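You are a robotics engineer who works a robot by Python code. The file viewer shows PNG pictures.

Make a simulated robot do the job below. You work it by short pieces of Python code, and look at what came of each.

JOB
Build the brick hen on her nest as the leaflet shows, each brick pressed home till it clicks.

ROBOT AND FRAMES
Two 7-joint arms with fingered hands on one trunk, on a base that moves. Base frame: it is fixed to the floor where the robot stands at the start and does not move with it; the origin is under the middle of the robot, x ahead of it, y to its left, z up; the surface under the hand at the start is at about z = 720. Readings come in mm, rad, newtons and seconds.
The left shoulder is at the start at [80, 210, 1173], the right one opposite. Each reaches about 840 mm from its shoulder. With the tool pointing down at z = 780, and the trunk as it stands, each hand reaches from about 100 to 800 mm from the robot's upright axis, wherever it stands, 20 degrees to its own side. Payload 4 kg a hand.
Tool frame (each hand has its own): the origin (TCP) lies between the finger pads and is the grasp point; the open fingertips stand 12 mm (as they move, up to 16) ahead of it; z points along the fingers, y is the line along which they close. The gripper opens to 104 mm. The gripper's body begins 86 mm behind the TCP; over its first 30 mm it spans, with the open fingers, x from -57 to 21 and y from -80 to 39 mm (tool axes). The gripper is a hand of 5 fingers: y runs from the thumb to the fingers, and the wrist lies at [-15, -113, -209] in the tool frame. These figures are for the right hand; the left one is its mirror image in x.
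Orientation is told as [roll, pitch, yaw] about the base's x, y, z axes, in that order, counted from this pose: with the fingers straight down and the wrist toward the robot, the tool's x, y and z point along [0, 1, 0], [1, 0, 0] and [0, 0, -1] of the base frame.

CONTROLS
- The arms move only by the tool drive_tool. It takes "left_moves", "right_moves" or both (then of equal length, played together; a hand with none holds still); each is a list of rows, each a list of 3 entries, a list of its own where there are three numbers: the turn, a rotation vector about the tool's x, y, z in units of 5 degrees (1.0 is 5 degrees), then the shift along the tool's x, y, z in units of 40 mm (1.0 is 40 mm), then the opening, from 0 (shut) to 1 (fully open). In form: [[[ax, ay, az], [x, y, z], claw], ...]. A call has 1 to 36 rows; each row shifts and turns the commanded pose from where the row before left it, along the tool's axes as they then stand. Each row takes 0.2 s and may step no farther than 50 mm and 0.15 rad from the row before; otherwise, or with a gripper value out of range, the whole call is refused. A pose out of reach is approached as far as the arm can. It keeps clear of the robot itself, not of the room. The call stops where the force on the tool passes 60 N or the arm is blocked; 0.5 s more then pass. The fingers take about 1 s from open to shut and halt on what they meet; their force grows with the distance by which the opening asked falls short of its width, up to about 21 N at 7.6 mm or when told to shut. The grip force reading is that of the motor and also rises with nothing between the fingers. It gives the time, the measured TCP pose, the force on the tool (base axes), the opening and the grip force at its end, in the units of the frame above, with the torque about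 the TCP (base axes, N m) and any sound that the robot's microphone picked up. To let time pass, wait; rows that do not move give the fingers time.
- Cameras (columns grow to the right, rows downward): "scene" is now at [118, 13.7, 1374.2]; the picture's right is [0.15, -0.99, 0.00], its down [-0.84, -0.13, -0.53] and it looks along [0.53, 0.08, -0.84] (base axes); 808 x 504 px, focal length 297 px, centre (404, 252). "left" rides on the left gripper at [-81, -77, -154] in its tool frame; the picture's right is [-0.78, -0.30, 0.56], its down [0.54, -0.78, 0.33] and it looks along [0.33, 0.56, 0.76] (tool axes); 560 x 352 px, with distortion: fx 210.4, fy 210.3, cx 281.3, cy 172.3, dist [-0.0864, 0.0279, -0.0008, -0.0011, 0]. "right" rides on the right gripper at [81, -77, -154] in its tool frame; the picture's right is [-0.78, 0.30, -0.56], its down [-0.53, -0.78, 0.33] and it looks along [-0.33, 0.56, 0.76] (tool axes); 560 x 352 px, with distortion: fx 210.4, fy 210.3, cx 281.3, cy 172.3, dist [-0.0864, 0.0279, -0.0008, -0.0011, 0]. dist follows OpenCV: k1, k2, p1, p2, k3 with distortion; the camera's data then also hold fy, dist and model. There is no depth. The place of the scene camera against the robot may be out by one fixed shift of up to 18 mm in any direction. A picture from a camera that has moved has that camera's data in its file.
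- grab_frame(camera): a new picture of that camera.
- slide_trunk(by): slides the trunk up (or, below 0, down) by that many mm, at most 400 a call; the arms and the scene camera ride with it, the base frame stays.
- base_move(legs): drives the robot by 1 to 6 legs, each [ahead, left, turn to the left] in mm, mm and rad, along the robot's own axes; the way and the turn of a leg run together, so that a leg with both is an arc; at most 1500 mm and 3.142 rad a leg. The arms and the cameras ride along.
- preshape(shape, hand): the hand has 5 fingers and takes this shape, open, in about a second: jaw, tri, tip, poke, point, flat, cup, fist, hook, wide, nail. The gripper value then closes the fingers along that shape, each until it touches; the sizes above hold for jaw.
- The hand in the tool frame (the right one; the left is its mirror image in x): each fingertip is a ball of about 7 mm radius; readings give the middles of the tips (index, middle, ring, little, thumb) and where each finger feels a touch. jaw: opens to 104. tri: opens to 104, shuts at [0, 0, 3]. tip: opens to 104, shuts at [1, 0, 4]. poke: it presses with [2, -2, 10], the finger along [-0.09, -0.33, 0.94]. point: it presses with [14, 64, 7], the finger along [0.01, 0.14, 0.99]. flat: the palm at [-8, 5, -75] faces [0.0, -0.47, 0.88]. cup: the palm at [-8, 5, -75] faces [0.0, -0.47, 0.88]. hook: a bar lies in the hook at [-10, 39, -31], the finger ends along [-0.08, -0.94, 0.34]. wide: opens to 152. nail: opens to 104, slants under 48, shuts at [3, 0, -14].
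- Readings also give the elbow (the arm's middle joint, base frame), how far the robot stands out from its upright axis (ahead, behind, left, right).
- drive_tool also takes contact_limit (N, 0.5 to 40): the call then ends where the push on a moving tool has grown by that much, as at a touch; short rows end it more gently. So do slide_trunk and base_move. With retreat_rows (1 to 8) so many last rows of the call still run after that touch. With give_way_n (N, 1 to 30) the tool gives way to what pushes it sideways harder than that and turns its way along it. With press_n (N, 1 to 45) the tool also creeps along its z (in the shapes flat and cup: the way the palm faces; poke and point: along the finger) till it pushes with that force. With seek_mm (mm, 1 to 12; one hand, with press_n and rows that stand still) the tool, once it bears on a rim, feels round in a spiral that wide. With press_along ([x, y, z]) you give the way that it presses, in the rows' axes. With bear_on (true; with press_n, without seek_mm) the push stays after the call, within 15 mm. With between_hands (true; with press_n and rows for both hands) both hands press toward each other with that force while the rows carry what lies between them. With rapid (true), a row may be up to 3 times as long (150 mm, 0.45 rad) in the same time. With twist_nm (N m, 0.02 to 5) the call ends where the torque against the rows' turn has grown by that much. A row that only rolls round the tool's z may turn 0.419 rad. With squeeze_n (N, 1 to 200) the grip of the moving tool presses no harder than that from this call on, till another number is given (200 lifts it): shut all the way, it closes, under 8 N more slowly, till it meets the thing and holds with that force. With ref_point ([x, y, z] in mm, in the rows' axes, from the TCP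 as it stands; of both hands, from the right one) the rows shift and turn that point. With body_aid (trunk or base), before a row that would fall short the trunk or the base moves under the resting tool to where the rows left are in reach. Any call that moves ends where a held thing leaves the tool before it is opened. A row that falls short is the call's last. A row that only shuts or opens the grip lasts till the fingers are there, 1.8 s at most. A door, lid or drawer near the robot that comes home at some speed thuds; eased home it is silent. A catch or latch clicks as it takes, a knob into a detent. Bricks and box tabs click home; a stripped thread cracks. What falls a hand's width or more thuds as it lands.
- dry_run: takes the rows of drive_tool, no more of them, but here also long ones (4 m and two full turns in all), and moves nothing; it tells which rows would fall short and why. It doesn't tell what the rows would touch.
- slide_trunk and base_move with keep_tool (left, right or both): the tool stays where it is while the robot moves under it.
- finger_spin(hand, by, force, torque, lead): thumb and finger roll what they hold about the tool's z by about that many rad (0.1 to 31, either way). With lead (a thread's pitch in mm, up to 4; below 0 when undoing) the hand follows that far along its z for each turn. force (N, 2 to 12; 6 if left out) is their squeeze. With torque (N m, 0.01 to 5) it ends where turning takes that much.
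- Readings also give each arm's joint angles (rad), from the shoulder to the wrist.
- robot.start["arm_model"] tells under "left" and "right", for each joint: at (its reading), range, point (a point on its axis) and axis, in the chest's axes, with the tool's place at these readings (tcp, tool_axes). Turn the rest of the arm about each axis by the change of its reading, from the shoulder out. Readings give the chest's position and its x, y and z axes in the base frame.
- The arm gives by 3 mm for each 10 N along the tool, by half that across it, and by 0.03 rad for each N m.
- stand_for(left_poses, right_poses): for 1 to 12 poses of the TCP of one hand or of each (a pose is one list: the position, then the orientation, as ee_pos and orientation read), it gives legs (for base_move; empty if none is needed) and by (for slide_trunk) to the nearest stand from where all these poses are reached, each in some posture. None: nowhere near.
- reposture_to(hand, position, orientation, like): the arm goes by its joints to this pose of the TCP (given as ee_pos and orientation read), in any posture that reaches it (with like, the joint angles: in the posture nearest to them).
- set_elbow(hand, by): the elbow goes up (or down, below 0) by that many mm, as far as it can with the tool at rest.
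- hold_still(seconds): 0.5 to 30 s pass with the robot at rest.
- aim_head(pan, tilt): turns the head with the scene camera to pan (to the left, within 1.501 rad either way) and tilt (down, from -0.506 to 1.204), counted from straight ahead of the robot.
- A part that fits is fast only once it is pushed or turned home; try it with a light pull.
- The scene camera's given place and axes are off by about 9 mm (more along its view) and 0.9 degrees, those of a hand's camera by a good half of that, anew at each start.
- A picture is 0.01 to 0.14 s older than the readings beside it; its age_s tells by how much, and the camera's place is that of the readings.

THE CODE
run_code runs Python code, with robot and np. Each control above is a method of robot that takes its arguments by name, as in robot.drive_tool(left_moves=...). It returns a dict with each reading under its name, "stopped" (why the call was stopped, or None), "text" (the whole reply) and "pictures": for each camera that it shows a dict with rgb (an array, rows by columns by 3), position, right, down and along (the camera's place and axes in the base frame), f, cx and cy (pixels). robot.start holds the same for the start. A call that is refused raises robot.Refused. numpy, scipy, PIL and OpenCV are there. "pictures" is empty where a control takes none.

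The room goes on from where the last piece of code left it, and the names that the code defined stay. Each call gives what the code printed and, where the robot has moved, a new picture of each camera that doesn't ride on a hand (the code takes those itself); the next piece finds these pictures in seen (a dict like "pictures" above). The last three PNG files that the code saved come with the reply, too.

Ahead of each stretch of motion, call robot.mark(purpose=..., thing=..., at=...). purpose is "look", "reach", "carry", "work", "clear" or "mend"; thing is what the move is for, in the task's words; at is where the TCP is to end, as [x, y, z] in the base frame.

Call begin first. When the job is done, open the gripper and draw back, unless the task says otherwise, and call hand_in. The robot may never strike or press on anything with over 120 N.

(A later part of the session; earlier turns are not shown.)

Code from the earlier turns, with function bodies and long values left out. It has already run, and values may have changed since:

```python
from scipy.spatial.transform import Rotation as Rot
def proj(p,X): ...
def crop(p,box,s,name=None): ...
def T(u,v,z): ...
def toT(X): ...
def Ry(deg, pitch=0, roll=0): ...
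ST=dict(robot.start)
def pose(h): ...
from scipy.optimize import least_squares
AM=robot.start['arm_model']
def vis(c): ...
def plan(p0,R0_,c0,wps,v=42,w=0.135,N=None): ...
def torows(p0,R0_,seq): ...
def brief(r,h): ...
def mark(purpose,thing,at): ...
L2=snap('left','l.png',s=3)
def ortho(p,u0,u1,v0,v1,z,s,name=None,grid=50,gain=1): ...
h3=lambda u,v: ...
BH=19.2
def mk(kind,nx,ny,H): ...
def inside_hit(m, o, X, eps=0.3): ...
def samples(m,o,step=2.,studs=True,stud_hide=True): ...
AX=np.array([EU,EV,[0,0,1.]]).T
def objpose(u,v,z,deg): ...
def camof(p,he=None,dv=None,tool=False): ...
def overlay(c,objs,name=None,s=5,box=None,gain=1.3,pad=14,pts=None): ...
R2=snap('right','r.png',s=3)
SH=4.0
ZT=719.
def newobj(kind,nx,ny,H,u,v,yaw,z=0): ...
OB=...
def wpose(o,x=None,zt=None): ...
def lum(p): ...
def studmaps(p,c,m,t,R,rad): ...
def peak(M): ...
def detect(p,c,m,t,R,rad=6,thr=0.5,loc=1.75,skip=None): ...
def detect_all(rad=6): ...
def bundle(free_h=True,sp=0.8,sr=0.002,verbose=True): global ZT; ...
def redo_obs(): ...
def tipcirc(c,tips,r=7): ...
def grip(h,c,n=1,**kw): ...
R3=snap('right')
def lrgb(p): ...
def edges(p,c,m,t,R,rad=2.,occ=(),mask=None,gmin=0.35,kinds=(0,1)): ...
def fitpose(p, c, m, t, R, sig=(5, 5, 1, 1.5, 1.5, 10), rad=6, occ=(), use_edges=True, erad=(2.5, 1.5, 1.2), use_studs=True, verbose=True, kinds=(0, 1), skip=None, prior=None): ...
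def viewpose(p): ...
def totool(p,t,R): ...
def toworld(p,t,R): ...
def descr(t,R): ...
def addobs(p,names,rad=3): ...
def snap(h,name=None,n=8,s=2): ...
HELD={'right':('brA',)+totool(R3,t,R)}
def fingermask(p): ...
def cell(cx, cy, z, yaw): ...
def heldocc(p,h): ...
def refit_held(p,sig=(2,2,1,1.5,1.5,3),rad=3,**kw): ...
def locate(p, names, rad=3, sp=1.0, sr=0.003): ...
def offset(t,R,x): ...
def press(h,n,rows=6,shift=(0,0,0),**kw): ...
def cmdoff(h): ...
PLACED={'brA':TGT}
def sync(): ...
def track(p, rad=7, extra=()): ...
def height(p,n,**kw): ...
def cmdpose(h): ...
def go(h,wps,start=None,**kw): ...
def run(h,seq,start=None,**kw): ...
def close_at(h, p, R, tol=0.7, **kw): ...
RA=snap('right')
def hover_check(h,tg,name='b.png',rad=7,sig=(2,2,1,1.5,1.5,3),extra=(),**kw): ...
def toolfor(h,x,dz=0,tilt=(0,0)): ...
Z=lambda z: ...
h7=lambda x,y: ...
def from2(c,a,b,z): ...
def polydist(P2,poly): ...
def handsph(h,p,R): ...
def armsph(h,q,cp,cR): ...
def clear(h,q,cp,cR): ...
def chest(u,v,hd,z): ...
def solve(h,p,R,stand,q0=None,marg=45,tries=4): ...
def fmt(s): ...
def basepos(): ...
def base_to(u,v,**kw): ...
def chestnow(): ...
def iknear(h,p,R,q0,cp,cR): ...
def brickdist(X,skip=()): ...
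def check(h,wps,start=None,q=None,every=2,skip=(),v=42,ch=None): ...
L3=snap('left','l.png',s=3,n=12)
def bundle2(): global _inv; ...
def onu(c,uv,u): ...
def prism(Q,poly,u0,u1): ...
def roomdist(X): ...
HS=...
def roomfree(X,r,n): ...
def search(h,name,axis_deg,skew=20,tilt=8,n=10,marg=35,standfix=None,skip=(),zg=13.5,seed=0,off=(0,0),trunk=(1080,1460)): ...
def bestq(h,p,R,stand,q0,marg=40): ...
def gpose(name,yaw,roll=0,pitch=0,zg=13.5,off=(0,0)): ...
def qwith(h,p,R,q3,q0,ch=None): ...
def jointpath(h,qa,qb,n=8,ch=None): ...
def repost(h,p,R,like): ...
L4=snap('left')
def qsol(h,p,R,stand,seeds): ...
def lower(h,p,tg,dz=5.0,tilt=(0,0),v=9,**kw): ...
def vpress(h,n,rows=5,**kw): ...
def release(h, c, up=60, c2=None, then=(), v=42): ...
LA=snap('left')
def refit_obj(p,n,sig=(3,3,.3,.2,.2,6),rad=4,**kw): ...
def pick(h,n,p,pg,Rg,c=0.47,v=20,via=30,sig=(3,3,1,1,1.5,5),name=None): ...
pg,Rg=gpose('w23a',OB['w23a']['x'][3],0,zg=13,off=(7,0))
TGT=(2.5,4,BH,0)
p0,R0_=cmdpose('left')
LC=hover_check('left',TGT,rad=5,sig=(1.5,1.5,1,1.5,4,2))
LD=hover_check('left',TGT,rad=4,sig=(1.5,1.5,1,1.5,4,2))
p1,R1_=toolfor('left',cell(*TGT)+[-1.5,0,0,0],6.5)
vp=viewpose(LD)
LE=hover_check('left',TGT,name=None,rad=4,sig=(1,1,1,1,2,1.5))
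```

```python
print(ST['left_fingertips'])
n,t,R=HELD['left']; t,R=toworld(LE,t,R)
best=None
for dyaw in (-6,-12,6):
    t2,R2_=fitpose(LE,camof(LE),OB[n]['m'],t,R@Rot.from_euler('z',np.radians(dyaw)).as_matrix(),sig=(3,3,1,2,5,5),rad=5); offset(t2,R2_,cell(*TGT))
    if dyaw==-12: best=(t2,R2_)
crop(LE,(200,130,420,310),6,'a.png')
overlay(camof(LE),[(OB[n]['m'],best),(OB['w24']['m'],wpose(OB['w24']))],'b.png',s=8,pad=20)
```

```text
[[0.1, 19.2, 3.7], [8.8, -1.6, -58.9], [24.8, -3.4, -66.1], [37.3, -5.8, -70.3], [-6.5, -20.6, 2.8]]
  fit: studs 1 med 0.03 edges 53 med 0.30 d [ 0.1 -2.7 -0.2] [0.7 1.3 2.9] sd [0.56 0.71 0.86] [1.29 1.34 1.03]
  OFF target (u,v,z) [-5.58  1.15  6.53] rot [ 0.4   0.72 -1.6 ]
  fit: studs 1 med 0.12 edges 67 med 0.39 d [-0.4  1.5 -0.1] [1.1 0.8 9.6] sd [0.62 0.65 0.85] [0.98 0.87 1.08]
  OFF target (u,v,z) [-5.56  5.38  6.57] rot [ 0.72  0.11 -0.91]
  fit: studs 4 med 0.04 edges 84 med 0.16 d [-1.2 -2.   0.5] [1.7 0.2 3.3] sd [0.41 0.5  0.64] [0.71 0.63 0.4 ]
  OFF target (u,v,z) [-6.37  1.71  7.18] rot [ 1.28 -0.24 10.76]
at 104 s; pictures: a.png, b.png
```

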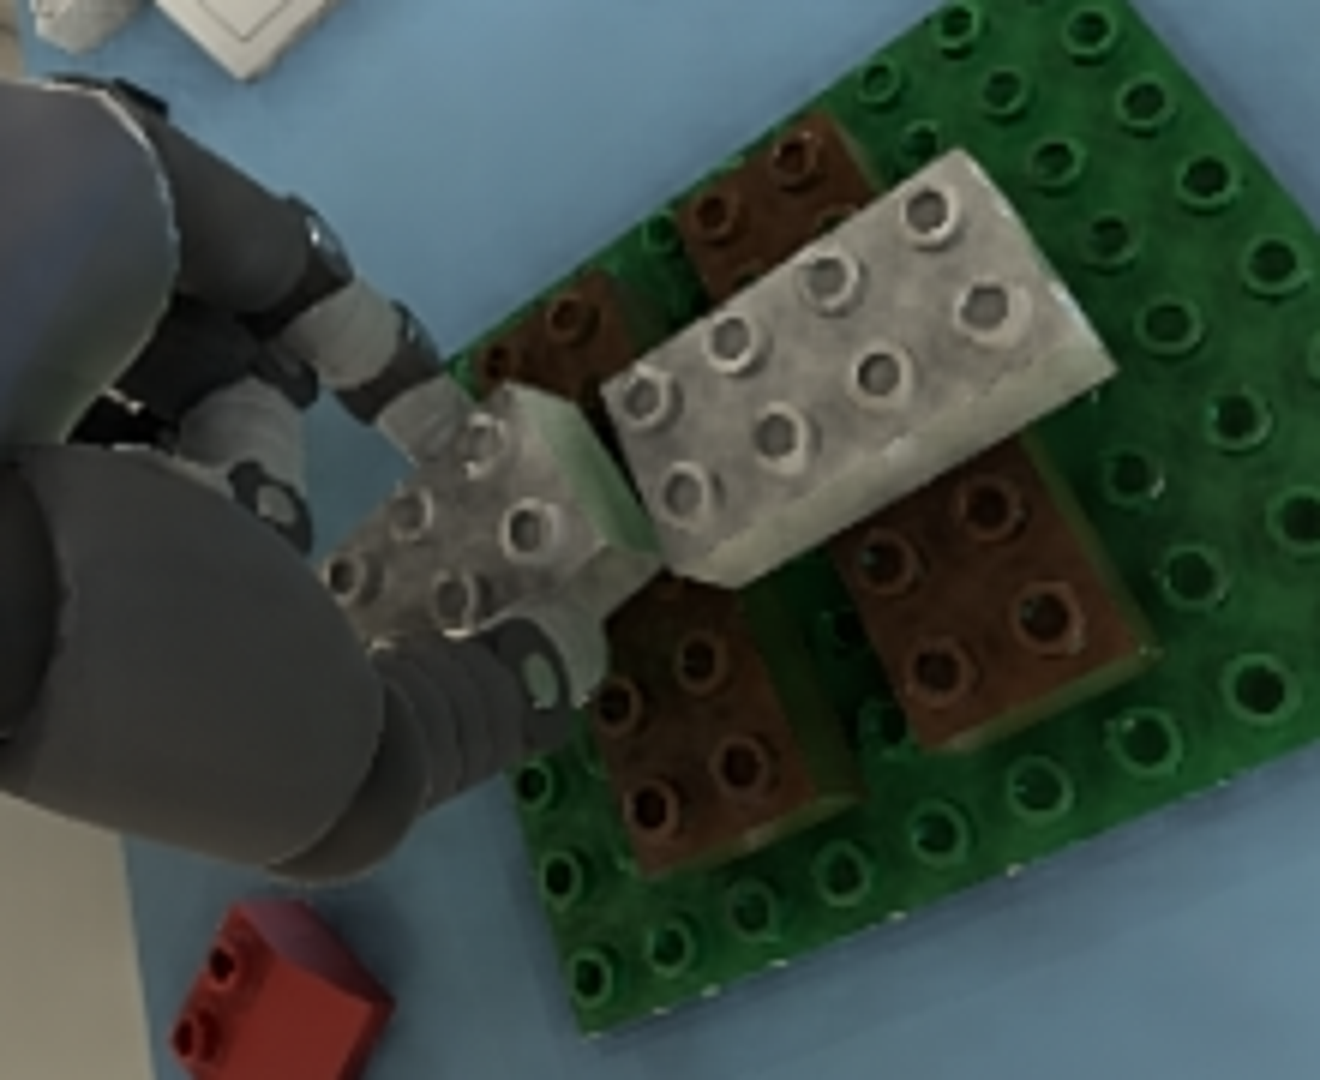

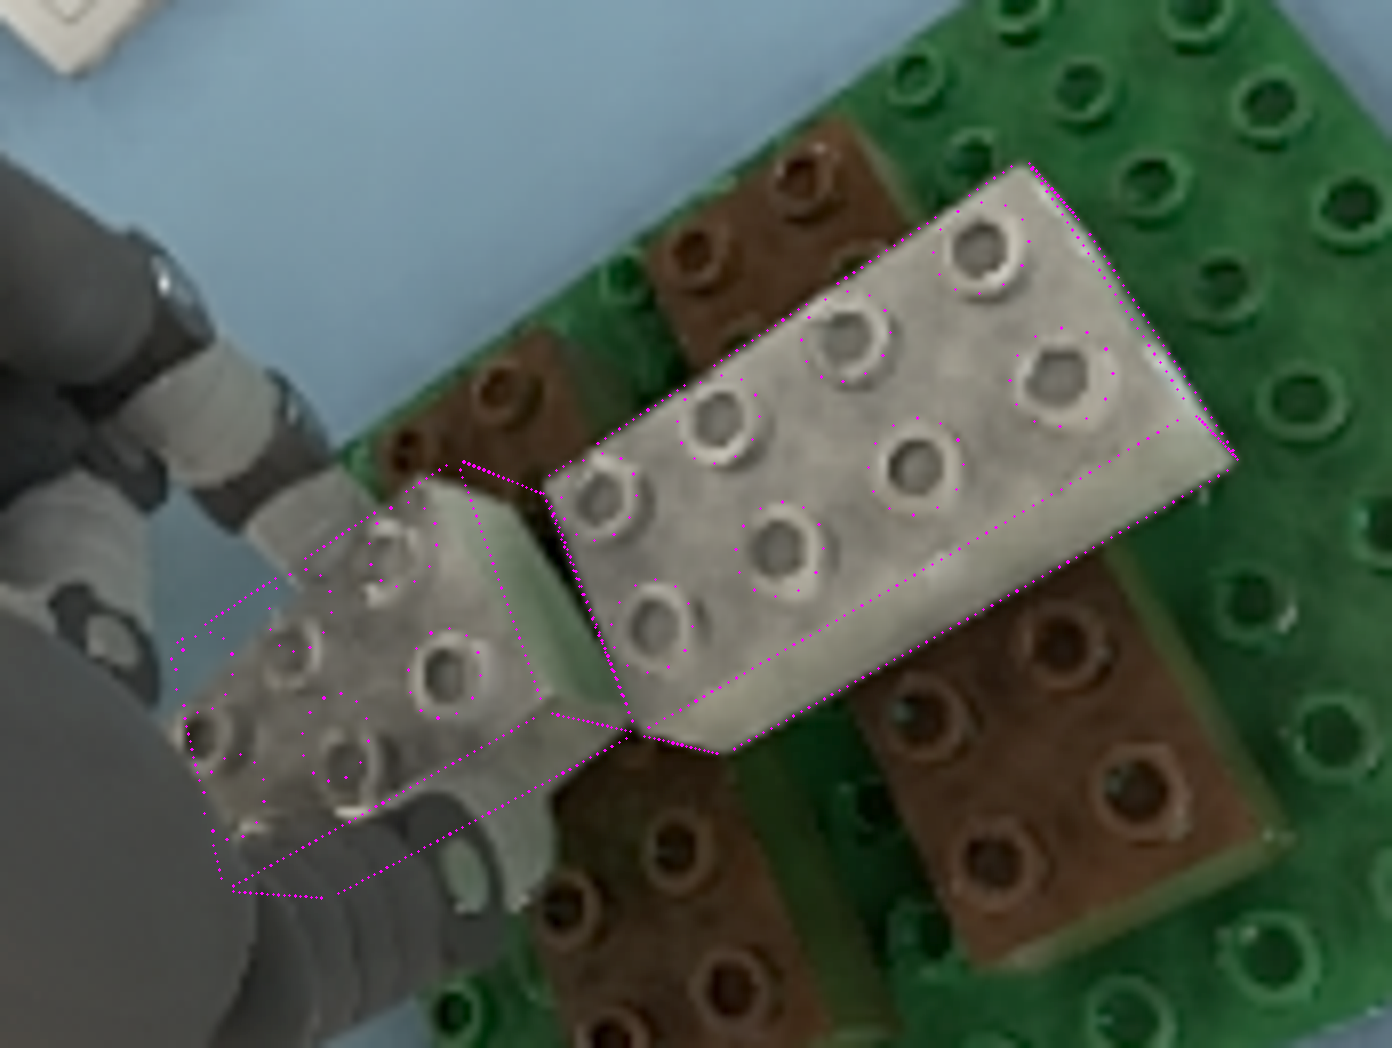

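```python
t2,R2_=fitpose(LE,camof(LE),OB[n]['m'],t,R@Rot.from_euler('z',np.radians(8)).as_matrix(),sig=(3,3,1,2,5,5),rad=5); HELD['left']=(n,)+totool(LE,t2,R2_)
mark('mend','white 2x3 brick (step 3)',pose('left')[0])
vp=viewpose(LE)
r=run('left',[(vp[0]+AX@[-1.5,0,1.0],vp[1],0.0),(vp[0]+AX@[-2,0,1.5],vp[1],0.0),(vp[0]+AX@[-2,0,1.5],vp[1],0.0)],start=vp,squeeze_n=11); print(r['left_fingertips'])
def refit_held(p,sig=(2,2,1,1.5,1.5,3),rad=3,yaws=(0,),**kw):
    h=p['h']; n,t,R=HELD[h]; t0,R0_=toworld(p,t,R); m=OB[n]['m']; c=camof(p); best=None
    for dy in yaws:
        Rr=R0_@Rot.from_euler('z',np.radians(dy)).as_matrix()
        t,R=fitpose(p,c,m,t0,Rr,sig=sig,rad=rad,verbose=len(yaws)==1,**kw)
        if len(yaws)>1:
            ob=detect(p,c,m,t,R,rad=0.5,loc=0.75,thr=0.4); ed=edges(p,c,m,t,R,0.8,(),fingermask(p)); sc=sum(a[2] for a in ob)*12+ed[3].sum()
        else: sc=0
        if best is None or sc>best[0]: best=(sc,t,R)
    _,t,R=best
    if len(yaws)>1: t,R=fitpose(p,c,m,t,R,sig=sig,rad=1.5,**kw)
    HELD[h]=(n,)+totool(p,t,R)
    print('  held',n,'in tool',HELD[h][1].round(2),'world',descr(t,R)); return t,R
LF=hover_check('left',TGT,sig=(2,2,1,1.5,4,5),yaws=(0,-5,-10,5))
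```

```text
fit: studs 4 med 0.04 edges 84 med 0.15 d [-1.3 -2.   0.5] [1.7 0.1 1.3] sd [0.4  0.51 0.64] [0.7  0.63 0.4 ]
t 104.7 stopped None left T [143.4 120.1 775. ] ori [ 3.84 -1.43 -0.3 ] F [-0.1, 0.2, -0.6] M [0.04, 0.02, 0.01] w 27.7 gf 11.4 elbow [ 190. -291.  924.] q [ 0.18 -0.53 -0.02  2.22  0.05 -1.02 -0.21]
   > left_touch: [[-0.7, 14.9, 3.9], -, -, -, [-1.3, -17.0, 2.9]]
   > left joints allow a turn about the tool's z of: [1.396, -0.524]
[[0.1, 19.2, 3.7], [8.8, -1.6, -58.9], [24.8, -3.4, -66.1], [37.3, -5.8, -70.3], [-0.9, -20.8, 3.1]]
  plate [185.66 118.57   0.    -0.53] moved [-0.5   0.79 -0.04] {'plate': 28, 'brA': 5, 'brB': 6, 'w24': 8} med 0.09 dv [ 0.  -0.  -0.7] [ 0.1   0.18 -0.  ]
  fit: studs 5 med 0.10 edges 83 med 0.17 d [-0.  -0.1  0.1] [-0.2  0.2  0. ] sd [0.4  0.42 0.62] [0.63 0.66 0.4 ]
  held w23a in tool [ 6.95  0.46 17.22] world T [135.3 121.  757.7] rpy [0.08 0.72 1.7 ]
  OFF target (u,v,z) [-10.36   2.1    9.31] rot [0.07 0.72 2.23]
at 105 s; pictures: scene, b.png
```

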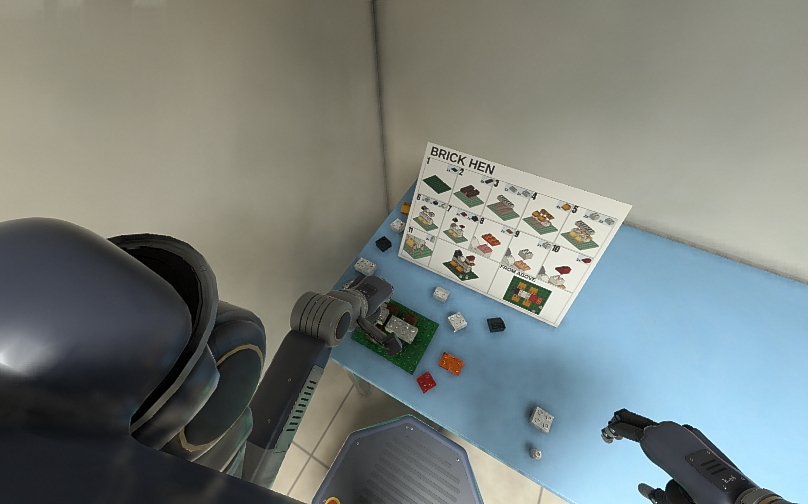

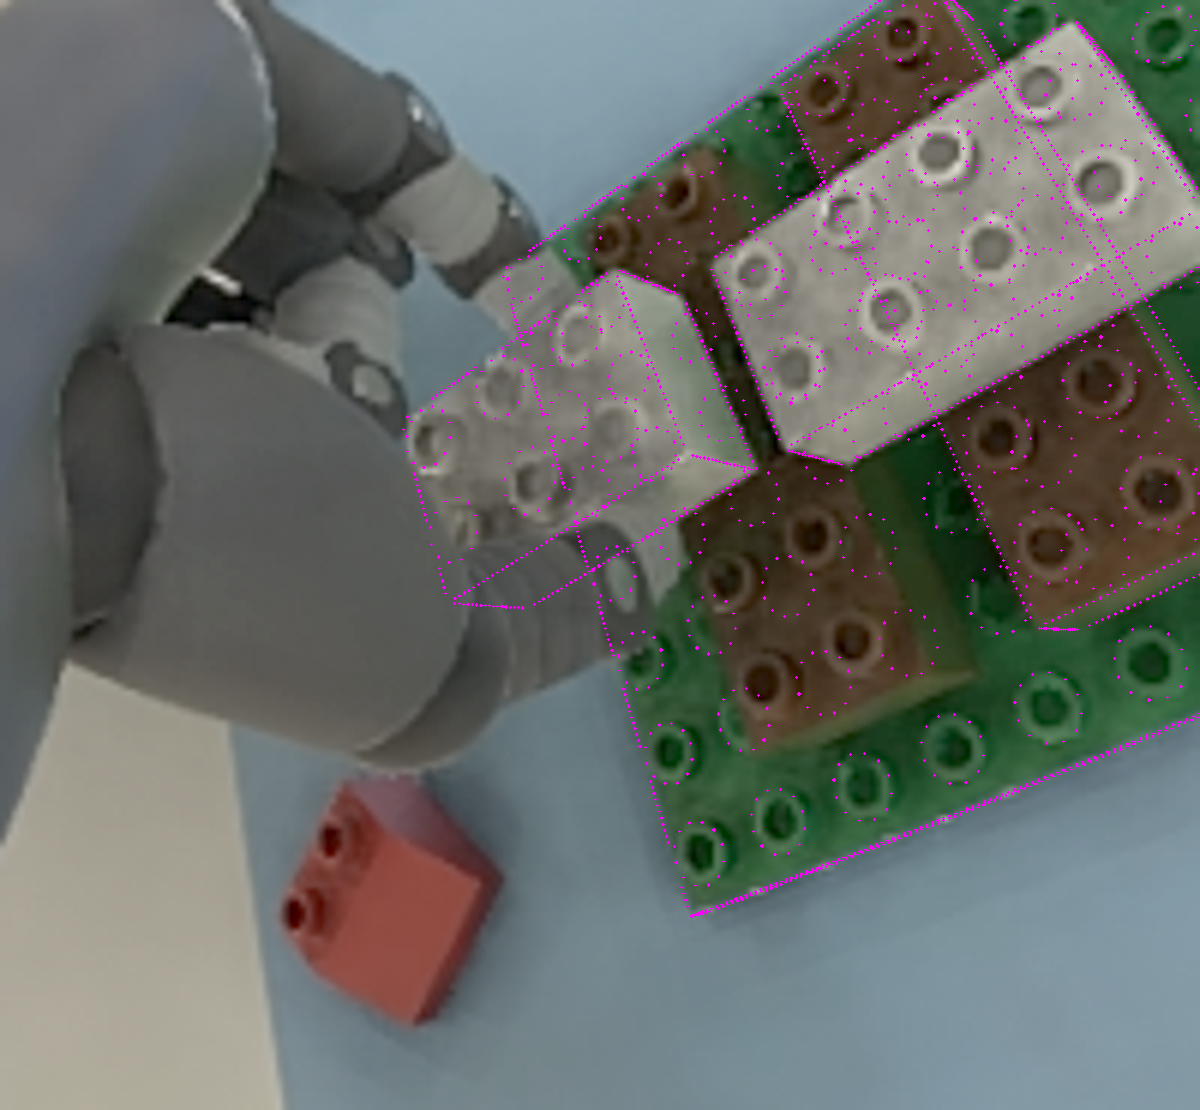

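```python
mark('carry','white 2x3 brick (step 3)',toolfor('left',cell(*TGT))[0])
p1,R1_=toolfor('left',cell(*TGT)+[-0.6,0,0,0],6.0); vp=viewpose(LF)
go('left',[(p1+AX@[-3,0,1.5],R1_,None),(p1,R1_,None)],start=vp,v=4,w=0.05)
LG=hover_check('left',TGT,name=None,rad=4,sig=(1,1,1,1,2,1.5))
```

```text
t 105.9 stopped None left T [156.  116.7 771.1] ori [ 3.32 -1.66 -2.42] F [0.3, -0.4, -0.2] M [0.01, -0.01, 0.02] w 27.1 gf 10.8 elbow [ 190. -295.  930.] q [ 0.16 -0.55 -0.02  2.22  0.07 -0.99 -0.23]
   > left_touch: [[-1.2, 14.5, 3.3], -, -, -, [0.1, -16.1, 3.5]]
   > left joints allow a turn about the tool's z of: [1.396, -0.524]
   err [ 3.1 -1.  -0. ] [-0.18  0.03 -0.11]
  plate [188.22 117.52   0.    -0.6 ] moved [ 2.56 -1.04 -0.07] {'plate': 28, 'brA': 3, 'brB': 6, 'w24': 8} med 0.10 dv [-0.1  0.1 -0.3] [0.07 0.08 0.  ]
  fit: studs 5 med 0.06 edges 85 med 0.17 d [-0.7 -0.1  0.1] [-0.3  1.1 -0.7] sd [0.44 0.38 0.55] [0.59 0.61 0.39]
  held w23a in tool [ 7.67  0.34 17.15] world T [147.2 118.  754.2] rpy [-0.07  1.25 -1.15]
  OFF target (u,v,z) [-1.    0.05  5.81] rot [-0.05  1.25 -0.55]
at 106 s; pictures: scene
```

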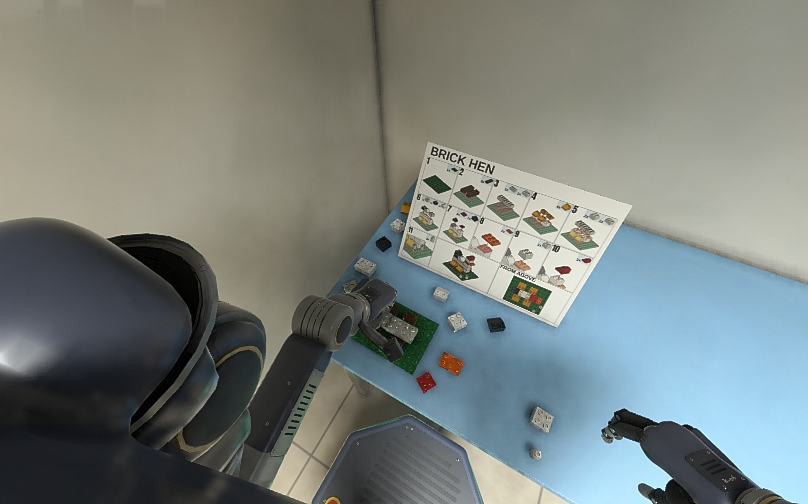

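```python
p1,R1_=toolfor('left',cell(*TGT)+[-0.4,0,0,0],1.8,(0,0.5)); vp=viewpose(LG)
run('left',[(np.r_[p1[:2],vp[0][2]-.5],R1_,0.0),(p1+[0,0,1.5],R1_,0.0),(p1,R1_,0.0)],start=vp)
LH=hover_check('left',TGT,name=None,rad=4,sig=(1,1,1,1,2,1.5))
```

```text
t 106.7 stopped None left T [152.8 118.  768.7] ori [ 2.12 -1.6  -1.85] F [0.5, 0.4, 1.7] M [-0.02, -0.02, 0.0] w 27.1 gf 11.0 elbow [ 189. -294.  930.] q [ 0.17 -0.55 -0.01  2.2   0.1  -0.98 -0.23]
   > left_touch: [[0.6, 14.8, 4.0], -, -, -, [-0.4, -16.2, 3.9]]
   > left joints allow a turn about the tool's z of: [1.396, -0.349]
  plate [185.14 118.42   0.    -0.39] moved [-3.08  0.9   0.21] {'plate': 28, 'brA': 4, 'brB': 6, 'w24': 8} med 0.10 dv [ 0.2 -0.  -1.3] [ 0.13  0.11 -0.  ]
  fit: studs 4 med 0.11 edges 78 med 0.17 d [-0.   0.1 -0.1] [ 0.   0.  -0.1] sd [0.46 0.4  0.59] [0.61 0.67 0.38]
  held w23a in tool [ 7.69  0.41 17.29] world T [144.6 119.1 750.5] rpy [-0.06  0.08 -0.69]
  OFF target (u,v,z) [-0.54  0.42  2.09] rot [-0.06  0.08 -0.31]
at 107 s; pictures: scene
```

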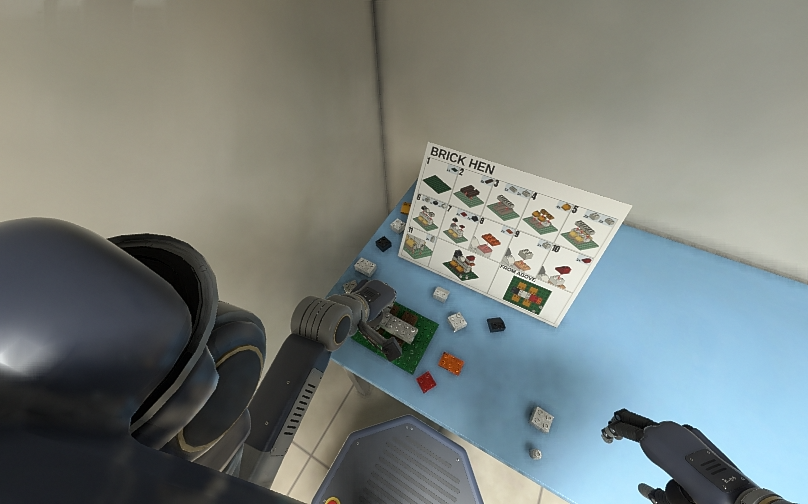

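```python
mark('work','press the white 2x3 brick home (step 3)',toolfor('left',cell(*TGT))[0])
r=vpress('left',18,5,squeeze_n=16)
LI=hover_check('left',TGT,name=None,rad=4,sig=(2,2,3,2,3,3))
```

```text
t 108.0 stopped None left T [153.8 116.9 761.6] ori [ 2.18 -2.23 -1.67] F [-2.1, 0.3, 15.6] M [0.01, 0.11, 0.02] w 28.3 gf 16.1 elbow [ 186. -298.  932.] q [ 0.16 -0.56 -0.01  2.18  0.1  -0.95 -0.23]
   > left_touch: [[-0.2, 14.7, 3.1], -, -, -, [0.3, -16.6, 3.4]]
   > left joints allow a turn about the tool's z of: [1.396, -0.349]
   > heard: click
   tips [[0.2, 19.7, 2.8], [8.8, -1.6, -58.9], [0.4, -20.1, 2.6]]
  plate [185.63 117.07   0.    -0.28] moved [ 0.48 -1.35  0.11] {'plate': 29, 'brA': 3, 'brB': 6, 'w24': 8} med 0.11 dv [-0.   0.1  0.3] [0.   0.17 0.  ]
  fit: studs 5 med 0.11 edges 68 med 0.35 d [-0.5 -0.3  1.9] [-1.  -0.4  0.6] sd [0.65 0.57 0.83] [0.73 0.68 0.47]
  held w23a in tool [ 8.3  0.2 15.4] world T [144.9 118.  746.9] rpy [-0.57 -0.17  0.13]
  OFF target (u,v,z) [-0.74  0.72 -1.45] rot [-0.57 -0.16  0.41]
at 108 s; pictures: scene
```

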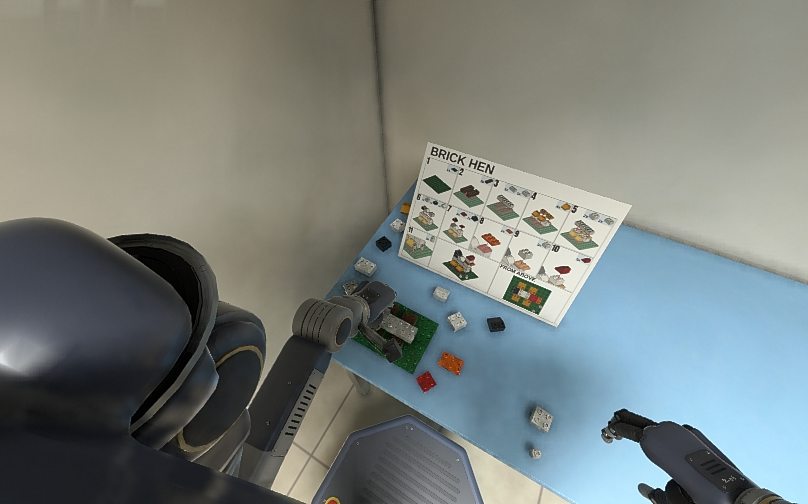

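```python
PLACED['w23a']=TGT; sync()
def edgebias(p,n,x=None):
    c=camof(p); m=OB[n]['m']; t,R=wpose(OB[n],x); out=[]
    for kinds in ((0,),(1,)):
        P,uv,nn,w=edges(p,c,m,t,R,1.2,(),fingermask(p),kinds=kinds)
        if len(P)<5: out.append(None); continue
        pr=proj(c,P@R.T+t); cen=proj(c,t+R[:,2]*m['H']/2); sg=np.sign(((pr-cen)*nn).sum(1)); r=((uv-pr)*nn).sum(1)*sg
        top=P[:,2]>m['H']-.1; bot=P[:,2]<.1
        out.append([round(float(np.median(r[k])),2) if k.sum()>3 else None for k in (top,bot,~top&~bot)])
    t2,R2_=fitpose(p,c,m,t,R,sig=(3,3,3,1,1,2),rad=2,verbose=False); t3,_=fitpose(p,c,m,t,R,sig=(3,3,3,.3,.3,2),rad=2,verbose=False,use_edges=False)
    d=(t-c['position']); L=np.linalg.norm(d); d/=L
    print(n,'dist %.0f'%L,'sil top/bot/side',out[0],'crease',out[1],'depth err all %.2f studs %.2f'%((t2-t)@d,(t3-t)@d))
for p,ns in ((R2,['w22a','wsl','bsl','orange','redp']),(R3,['w22a','orange','redp']),(RA,['w22d']),(L3,['y3']),(L4,['y4']),(L2,['blk','w22c','y2']),(LA,['wsl','w22a'])):
    for n in ns: edgebias(p,n)
edgebias(L4,'w24',np.array([218.7,564.8,0,62.4])); edgebias(LA,'w23a',np.array([140.6,243.2,0,-39.1])); edgebias(LI,'w24'); edgebias(LI,'w23a')
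```

```text
w22a dist 271 sil top/bot/side [-0.12, -0.44, -0.28] crease [0.15, None, -0.69] depth err all 2.34 studs 0.87
wsl dist 312 sil top/bot/side [-0.3, -0.45, -0.06] crease [0.1, None, 0.02] depth err all 1.91 studs -0.99
bsl dist 301 sil top/bot/side [None, -0.21, -0.07] crease [-0.17, None, -0.04] depth err all 2.98 studs -0.18
orange dist 231 sil top/bot/side [-0.2, -0.38, -0.37] crease [0.08, None, None] depth err all 1.58 studs 0.03
redp dist 223 sil top/bot/side [-0.34, None, None] crease [-0.98, None, None] depth err all 4.36 studs -0.89
w22a dist 226 sil top/bot/side [-0.23, -0.43, -0.27] crease [0.14, None, -0.6] depth err all 1.81 studs 0.48
orange dist 179 sil top/bot/side [-0.12, -0.76, -0.5] crease [0.13, None, None] depth err all 0.72 studs -0.23
redp dist 171 sil top/bot/side [0.09, None, None] crease [-0.95, None, None] depth err all 2.41 studs -1.14
w22d dist 174 sil top/bot/side [-0.36, -0.25, -0.33] crease [-0.04, None, None] depth err all 1.16 studs -0.18
y3 dist 299 sil top/bot/side [-0.1, -0.08, -0.0] crease [-0.23, None, None] depth err all 0.53 studs -0.32
y4 dist 285 sil top/bot/side [-0.18, 0.02, 0.45] crease [0.16, None, -0.49] depth err all 0.43 studs -0.28
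blk dist 315 sil top/bot/side [-0.5, 0.26, None] crease [-0.2, None, None] depth err all 2.64 studs -1.18
w22c dist 321 sil top/bot/side [-0.14, 0.02, None] crease [0.15, None, None] depth err all 0.33 studs -0.16
y2 dist 376 sil top/bot/side [-0.53, -0.06, 0.07] crease [-0.36, None, 0.14] depth err all 1.69 studs 0.27
wsl dist 284 sil top/bot/side [-0.25, -0.1, 0.07] crease [0.07, None, 0.05] depth err all 0.55 studs -0.02
w22a dist 288 sil top/bot/side [-0.62, 0.3, -0.62] crease [0.24, None, 0.12] depth err all 1.54 studs 0.96
w24 dist 251 sil top/bot/side [-0.27, -0.24, -0.37] crease [-0.08, None, None] depth err all 1.91 studs 0.09
w23a dist 273 sil top/bot/side [-0.29, -0.1, -0.26] crease [0.17, None, -0.28] depth err all 1.35 studs -0.55
w24 dist 189 sil top/bot/side [-0.19, -0.16, -0.44] crease [-0.13, None, 0.34] depth err all 0.17 studs -0.06
w23a dist 209 sil top/bot/side [-0.22, -0.12, None] crease [-0.34, None, 0.88] depth err all 1.14 studs 1.18
at 108 s; pictures: none, as the robot has not moved
```

```python
_mk=mk
def mk(kind,nx,ny,H):
    m=_mk(kind,nx,ny,H); V=m['V']
    if kind=='round': V[:,:2]*=7.7/7.9
    else:
        for i in (0,1): V[:,i]-=np.sign(V[:,i])*0.25
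    V[V[:,2]<.01,2]=0.15; V[V[:,2]>H-.01,2]=H-.1
    return m
for n,o in OB.items():
    m=o['m']; o['m']=mk(m['kind'],m['nx'],m['ny'],m['H'])
import inspect
def track(p,rad=7,extra=(),sp=1.2,spl=3):
    names=['plate']+list(PLACED); x0=OB['plate']['x'].copy()
    for k,rr in enumerate((rad,2.0,1.2)):
        c=camof(p); mask=fingermask(p); S=[]; UV=[]; cnt={}
        for n in (names if k else names[:1])+list(extra)*(k>0):
            if n in p.get('ignore',()): continue
            t,R=wpose(OB[n]); m=OB[n]['m']; Sw=(m['studs']+[0,0,SH])@R.T+t; uv=proj(c,Sw).round().astype(int)
            sk=mask[np.clip(uv[:,1],0,351),np.clip(uv[:,0],0,559)].copy()
            for m2,(t2,R2_) in p.get('occ',[])+[(OB[j]['m'],wpose(OB[j])) for j in PLACED if j!=n]:
                if n=='plate' or t2[2]>t[2]+1: sk|=inside_hit(m2,R2_.T@(c['position']-t2),(Sw-t2)@R2_,eps=-3)
            if sk.all(): continue
            ob=detect(p,c,m,t,R,rad=rr,skip=sk,thr=0.6); cnt[n]=len(ob)
            pt,pR=wpose(OB['plate'])
            for a in ob:
                X=(a[0]+[0,0,SH])@R.T+t; S.append(np.r_[X,0] if n in extra else np.r_[pR.T@(X-pt),1]); UV.append(a[1])
        if len(S)<3: print('  plate not seen',cnt); return
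        S=np.array(S); UV=np.array(UV)
        def f(x,raw=False):
            pt,pR=objpose(x[0],x[1],ZT,x[2]); X=np.where(S[:,3:]>0,S[:,:3]@pR.T+pt,S[:,:3])
            r=(proj(camof(p,dv=x[3:]),X)-UV).ravel()
            if raw: return r
            r=r/(0.25 if k else 0.6); return np.r_[np.sign(r)*np.sqrt(2*np.log1p(r*r/2)),(x[:3]-x0[[0,1,3]])/[spl,spl,2],x[3:6]/sp,x[6:]/0.003]
        x=least_squares(f,np.r_[OB['plate']['x'][[0,1,3]],p.get('dv',np.zeros(6))],x_scale=[1,1,.3,1,1,1,.003,.003,.003]).x
        OB['plate']['x'][[0,1,3]]=x[:3]; p['dv']=x[3:]; sync()
    p['plate']=OB['plate']['x'].copy()
    print('  plate',OB['plate']['x'].round(2),'moved',(OB['plate']['x']-x0)[[0,1,3]].round(2),{k:v for k,v in cnt.items() if v},'med %.2f'%np.median(abs(f(x,True))),'dv',(x[3:6]@AX).round(1),np.degrees(x[6:]@AX).round(2))
edgebias(R3,'w22a'); edgebias(RA,'w22d'); edgebias(LI,'w23a')
refit_obj(L2,'y1'); refit_obj(L2,'y2'); refit_obj(L2,'y1')
def placepose(n,pg,Rg,tg,dz=0):
    t,R=wpose(OB[n]); ht,hR=Rg.T@(t-pg),Rg.T@R; x=cell(*tg); bt,bR=objpose(x[0],x[1],ZT+x[2]+dz,x[3]); R1=bR@hR.T; return bt-R1@ht,R1
pg,Rg=gpose('y1',OB['y1']['x'][3],0,zg=12.5,off=(-1.5,0))
p0,R0_=pose('left')
w1=[(p0+[0,0,60],R0_,.5),(T(40,170,850),Ry(-30),.5),(T(15,240,850),Ry(-55),.5)]
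q=check('left',w1,skip=['w23a'],every=3)
for st in [(350,-40,0,1173)]:
    ch=chest(*st); dB=AX@[st[0]-371.7,st[1]+204.4,0]; print(st)
    w2=[(T(-8,470,830),Rg,.5),(pg+[0,0,45],Rg,.5),(pg,Rg,.5)]
    q2=check('left',w2,start=(w1[-1][0]+dB,w1[-1][1]),q=q,ch=ch,skip=['y1'])
    p1,R1_=placepose('y1',pg,Rg,(3,2,BH,-90))
    w3=[(pg+AX@[-10,0,70],Rg,0),(T(-15,330,825),Rg,0),(T(30,200,830),Ry(-85),0),(p1+[0,0,70],R1_,0),(p1,R1_,0)]
    q3=check('left',w3,start=(pg,Rg),q=q2,ch=ch,skip=['y1'])
```

```text
w22a dist 226 sil top/bot/side [None, None, 0.01] crease [None, None, 0.29] depth err all -0.64 studs 0.48
w22d dist 174 sil top/bot/side [None, None, 0.04] crease [None, None, 0.36] depth err all -0.88 studs -0.18
w23a dist 209 sil top/bot/side [None, None, 0.13] crease [None, None, 0.13] depth err all 0.15 studs 1.18
  fit: studs 2 med 0.14 edges 135 med 0.16 d [-0.9 -0.7 -0. ] [ 0.   0.  -4.7] sd [0.21 0.18 0.3 ] [0.2  0.2  0.78]
   y1 [ 23.1 464.7   0.  -78.6] was [ 24.1 464.1   0.  -73.9]
  fit: studs 2 med 0.07 edges 113 med 0.20 d [0.1 0.1 0. ] [ 0.  -0.  -0.5] sd [0.3  0.24 0.3 ] [0.2  0.2  1.06]
   y2 [ 37.5 533.6   0.   95.7] was [ 37.7 533.5   0.   96.2]
  fit: studs 2 med 0.14 edges 135 med 0.16 d [-0. -0. -0.] [ 0.   0.  -0.1] sd [0.22 0.18 0.3 ] [0.2  0.2  0.79]
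   y1 [ 23.1 464.7   0.  -78.7] was [ 23.1 464.7   0.  -78.6]
2 [120. 133. 827.] err 0 hand 164(3) arm 357 wall 260 tab 110 brick 80(2 w24) q [ 0.21 -0.3   0.2   2.28  0.36 -1.38 -0.5 ] el [ 190. -233.  894.]
5 [ 52. 176. 846.] err 0 hand 141(3) arm 320 wall 147 tab 94 brick 105(2 w23b) q [ 0.39  0.21  0.35  1.94  0.57 -1.88 -1.04] el [153. -85. 878.]
8 [ 18. 233. 850.] err 0 hand 107(2) arm 275 wall 85 tab 123 brick 109(2 w23b) q [ 0.5   0.53  0.25  1.52  0.58 -2.01 -1.37] el [103.  -8. 907.]
9 [ 15. 240. 850.] err 0 hand 102(2) arm 269 wall 80 tab 128 brick 110(2 w23b) q [ 0.52  0.56  0.21  1.46  0.59 -2.01 -1.4 ] el [ 95.  -2. 912.]
(350, -40, 0, 1173)
1 [ -6. 431. 840.] err 0 hand 38(6) arm 140 wall 51 tab 122 brick 105(2 w22c) q [ 0.56  0.66  0.1   1.28  0.63 -2.   -1.53] el [ 54. 184. 924.]
3 [  0. 464. 820.] err 0 hand 53(6) arm 116 wall 52 tab 101 brick 89(2 y2) q [ 0.54  0.78  0.03  0.99  0.63 -1.95 -1.74] el [ 40. 211. 948.]
5 [ 22. 466. 752.] err 0 hand 66(13) arm 90 wall 75 tab 34 brick 41(2 y2) q [ 0.5   0.7   0.02  0.9   0.62 -1.78 -1.81] el [ 55. 198. 932.]
6 [ 23. 466. 738.] err 0 hand 72(13) arm 88 wall 75 tab 20 brick 28(9 y2) q [ 0.5   0.7   0.01  0.86  0.61 -1.75 -1.83] el [ 55. 197. 931.]
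1 [ 12. 450. 792.] err 0 hand 45(13) arm 108 wall 64 tab 74 brick 70(2 w22c) q [ 0.53  0.7   0.03  1.05  0.63 -1.92 -1.75] el [ 52. 194. 931.]
3 [ -5. 374. 819.] err 0 hand 27(3) arm 171 wall 47 tab 101 brick 78(2 w22c) q [ 0.97  0.59 -0.46  1.36  0.95 -2.01 -1.61] el [  9. 120. 915.]
5 [  0. 291. 826.] err 0 hand 63(12) arm 212 wall 52 tab 108 brick 84(2 blk) q [ 1.52  0.56 -0.99  1.64  1.19 -2.01 -1.55] el [-11.  32. 914.]
7 [ 32. 214. 829.] err 11 hand 101(12) arm 220 wall 84 tab 114 brick 91(2 w23b) q [ 1.87  0.62 -1.38  1.85  1.33 -2.01 -1.5 ] el [-17. -28. 926.]
9 [ 86. 149. 832.] err 0 hand 164(10) arm 256 wall 16 tab 114 brick 66(2 w23a) q [ 1.87  1.66 -2.29  2.17  2.03 -0.82 -1.69] el [-140.  -61. 1213.]
11 [143.  96. 809.] err 1 hand 200(10) arm 269 wall 13 tab 91 brick 42(2 w24) q [ 1.87  1.59 -2.57  2.32  1.66 -0.63 -1.51] el [-143.  -58. 1196.]
13 [154.  87. 764.] err 12 hand 176(10) arm 231 wall 16 tab 50 brick 1(2 w24) q [ 1.87  1.36 -2.57  2.19  1.49 -0.78 -1.4 ] el [-140.  -57. 1127.]
at 108 s; pictures: none, as the robot has not moved
```

```python
def summary(h,wps,start,q,ch,skip=(),v=42):
    seq=plan(start[0],start[1],0.5,[(a,b,0.5) for a,b,c in wps],v); cp,cR=ch; rg=np.array(AM[h]['range']); m=dict(err=0,leaf=1e9,wall=1e9,lim=9,brick=1e9,body=1e9); lj=0; step=0
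    for p,R,_ in seq:
        qo=q; q=iknear(h,p,R,q,cp,cR); X,r,a,b,pts=armsph(h,q,cp,cR); d1,d2,d3=roomdist(X); bd,who=brickdist(X[2:],skip); step=max(step,abs(q-qo).max())
        L=np.minimum(q-rg[:,0],rg[:,1]-q)
        if L.min()<m['lim']: lj=L.argmin()+1
        Q=(X-cp)@cR; col=np.linalg.norm(np.maximum(0,np.maximum([-200,-105]-Q[:,:2],Q[:,:2]-[-55,105])),axis=1)-r
        che=np.linalg.norm(np.maximum(0,np.maximum([-60,-130,-130]-Q,Q-[110,130,150])),axis=1)-r
        k=np.r_[np.arange(len(HS)+6),len(r)-1]
        m=dict(err=max(m['err'],np.linalg.norm(a-p)),leaf=min(m['leaf'],(d1-r).min()),wall=min(m['wall'],(d2-r).min()),lim=min(m['lim'],L.min()),brick=min(m['brick'],(bd-r[2:]).min()),body=min(m['body'],col[k].min(),che[k].min()))
    print('    err %.0f leaf %.0f wall %.0f brick %.0f body %.0f lim %.2f(j%d) step %.2f'%(m['err'],m['leaf'],m['wall'],m['brick'],m['body'],m['lim'],lj,step),'q',q.round(2),'el',toT(pts[3]).round())
    return q
def trunkq(h,q,ch0,ch1,p,R):
    for s in np.linspace(0,1,8)[1:]: q=iknear(h,p,R,q,ch0[0]+(ch1[0]-ch0[0])*s,ch1[1])
    return q
qn=np.array(ST['left_joint angles'])
for st,roll in [((350,-50,0,1250),20),((350,-50,0,1250),30),((380,-70,0,1230),25),((350,-40,0,1290),25)]:
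    print(st,roll); up=np.array([0,0,st[3]-1173.]); ch=chest(*st); dB=AX@[st[0]-371.7,st[1]+204.4,0]
    w1=[(p0+[0,0,60],R0_,.5),(T(40,160,815),Ry(-25,0,10),.5),(T(20,200,805),Ry(-45,0,15),.5)]
    q=summary('left',w1,(p0,R0_),qn,chestnow(),['w23a']); s=(w1[-1][0]+dB+up,w1[-1][1])
    for n,tg in (('y1',(3,2,BH,-90)),('y2',(3,6,BH,90))):
        yaw=OB[n]['x'][3] if n=='y1' else OB[n]['x'][3]-180
        pg,Rg=gpose(n,yaw,roll,zg=12.5,off=(-1.5,0)); v=toT(pg)[1]
        w2=([] if n=='y1' else [(s[0]+[0,0,70],s[1],0),(T(10,200,830),Rg,0)])+[(T(-12,v-30,830),Rg,.5),(pg+[0,0,45],Rg,.5),(pg,Rg,.5)]
        q=summary('left',w2,s,q,ch,[n,'y1'])
        p1,R1_=placepose(n,pg,Rg,tg,8)
        w3=[(pg+AX@[-10,0,70],Rg,0),(T(-15,330,815),Rg,0),(T(30,200,815),Ry(-85,0,roll),0),(p1+[0,0,50],R1_,0),(p1,R1_,0)]
        q=summary('left',w3,(pg,Rg),q,ch,[n,'y1']); s=(p1,R1_)
```

```text
(350, -50, 0, 1250) 20
    err 0 leaf 112 wall 134 brick 26 body 15 lim 0.28(j4) step 0.24 q [ 0.35  0.16  0.42  1.81  0.58 -1.68 -1.49] el [160. -96. 877.]
    err 0 leaf 21 wall 64 brick 42 body 126 lim 0.25(j6) step 0.14 q [ 0.38  0.48  0.31  0.92  0.59 -1.43 -2.24] el [100. 147. 976.]
    err 0 leaf 14 wall 60 brick 15 body -62 lim 0.00(j6) step 0.15 q [ 0.71 -0.74  0.32  1.98  0.81 -1.71 -2.76] el [ 286. -130. 1041.]
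    err 0 leaf 23 wall 55 brick 18 body -62 lim 0.00(j6) step 1.41 q [ 0.56  0.76 -0.39  0.49  1.05 -1.22 -2.23] el [  30.  191. 1022.]
    err 0 leaf 14 wall 55 brick 6 body -62 lim 0.00(j6) step 0.78 q [ 0.56 -0.61  0.22  1.96  0.8  -1.64 -2.51] el [ 244. -126. 1016.]
(350, -50, 0, 1250) 30
    err 0 leaf 112 wall 134 brick 26 body 15 lim 0.28(j4) step 0.24 q [ 0.35  0.16  0.42  1.81  0.58 -1.68 -1.49] el [160. -96. 877.]
    err 0 leaf 17 wall 72 brick 38 body 126 lim 0.32(j6) step 0.16 q [ 0.36  0.37  0.34  1.03  0.7  -1.35 -2.39] el [114. 118. 964.]
    err 0 leaf 11 wall 67 brick 16 body -62 lim 0.01(j7) step 0.15 q [ 0.75 -0.78  0.4   1.93  0.96 -1.68 -2.99] el [ 298. -129. 1050.]
    err 0 leaf 22 wall 58 brick 19 body -62 lim 0.01(j6) step 0.17 q [ 0.35  0.62  0.32  0.67  0.65 -1.28 -2.47] el [ 92. 182. 995.]
    err 0 leaf 11 wall 59 brick 4 body -62 lim 0.08(j6) step 0.19 q [ 0.67 -0.68  0.25  1.93  0.91 -1.6  -2.78] el [ 271. -125. 1028.]
(380, -70, 0, 1230) 25
    err 0 leaf 112 wall 134 brick 26 body 15 lim 0.28(j4) step 0.24 q [ 0.35  0.16  0.42  1.81  0.58 -1.68 -1.49] el [160. -96. 877.]
    err 0 leaf 9 wall 71 brick 41 body 126 lim 0.26(j6) step 0.15 q [ 0.44  0.54  0.32  0.88  0.61 -1.43 -2.33] el [118. 139. 964.]
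    err 0 leaf 12 wall 64 brick 15 body -7 lim 0.00(j6) step 1.46 q [ 0.17 -0.83  0.55  1.99  1.17 -1.48 -2.58] el [ 220. -218. 1041.]
    err 54 leaf 15 wall 57 brick 29 body -7 lim 0.00(j1) step 0.34 q [-1.87 -0.79  1.57  1.07  1.74 -0.71 -2.18] el [ -38.   54. 1018.]
    err 48 leaf 13 wall 57 brick 5 body 179 lim 0.00(j1) step 0.17 q [-0.68 -1.02  0.6   1.96  1.45 -0.86 -2.18] el [  13. -202. 1087.]
(350, -40, 0, 1290) 25
    err 0 leaf 112 wall 134 brick 26 body 15 lim 0.28(j4) step 0.24 q [ 0.35  0.16  0.42  1.81  0.58 -1.68 -1.49] el [160. -96. 877.]
    err 0 leaf 20 wall 68 brick 41 body 126 lim 0.33(j6) step 0.16 q [ 0.39  0.42  0.34  0.85  0.65 -1.31 -2.42] el [ 107.  141. 1009.]
    err 0 leaf 12 wall 64 brick 15 body -62 lim 0.03(j7) step 0.16 q [ 0.73 -0.73  0.36  1.81  0.86 -1.62 -2.97] el [ 289. -114. 1079.]
    err 0 leaf 22 wall 57 brick 18 body -62 lim 0.07(j7) step 0.19 q [ 0.4   0.7   0.3   0.42  0.62 -1.19 -2.51] el [  77.  208. 1049.]
    err 0 leaf 13 wall 57 brick 5 body -62 lim 0.13(j6) step 0.24 q [ 0.67 -0.63  0.23  1.81  0.83 -1.55 -2.77] el [ 263. -108. 1059.]
at 108 s; pictures: none, as the robot has not moved
```

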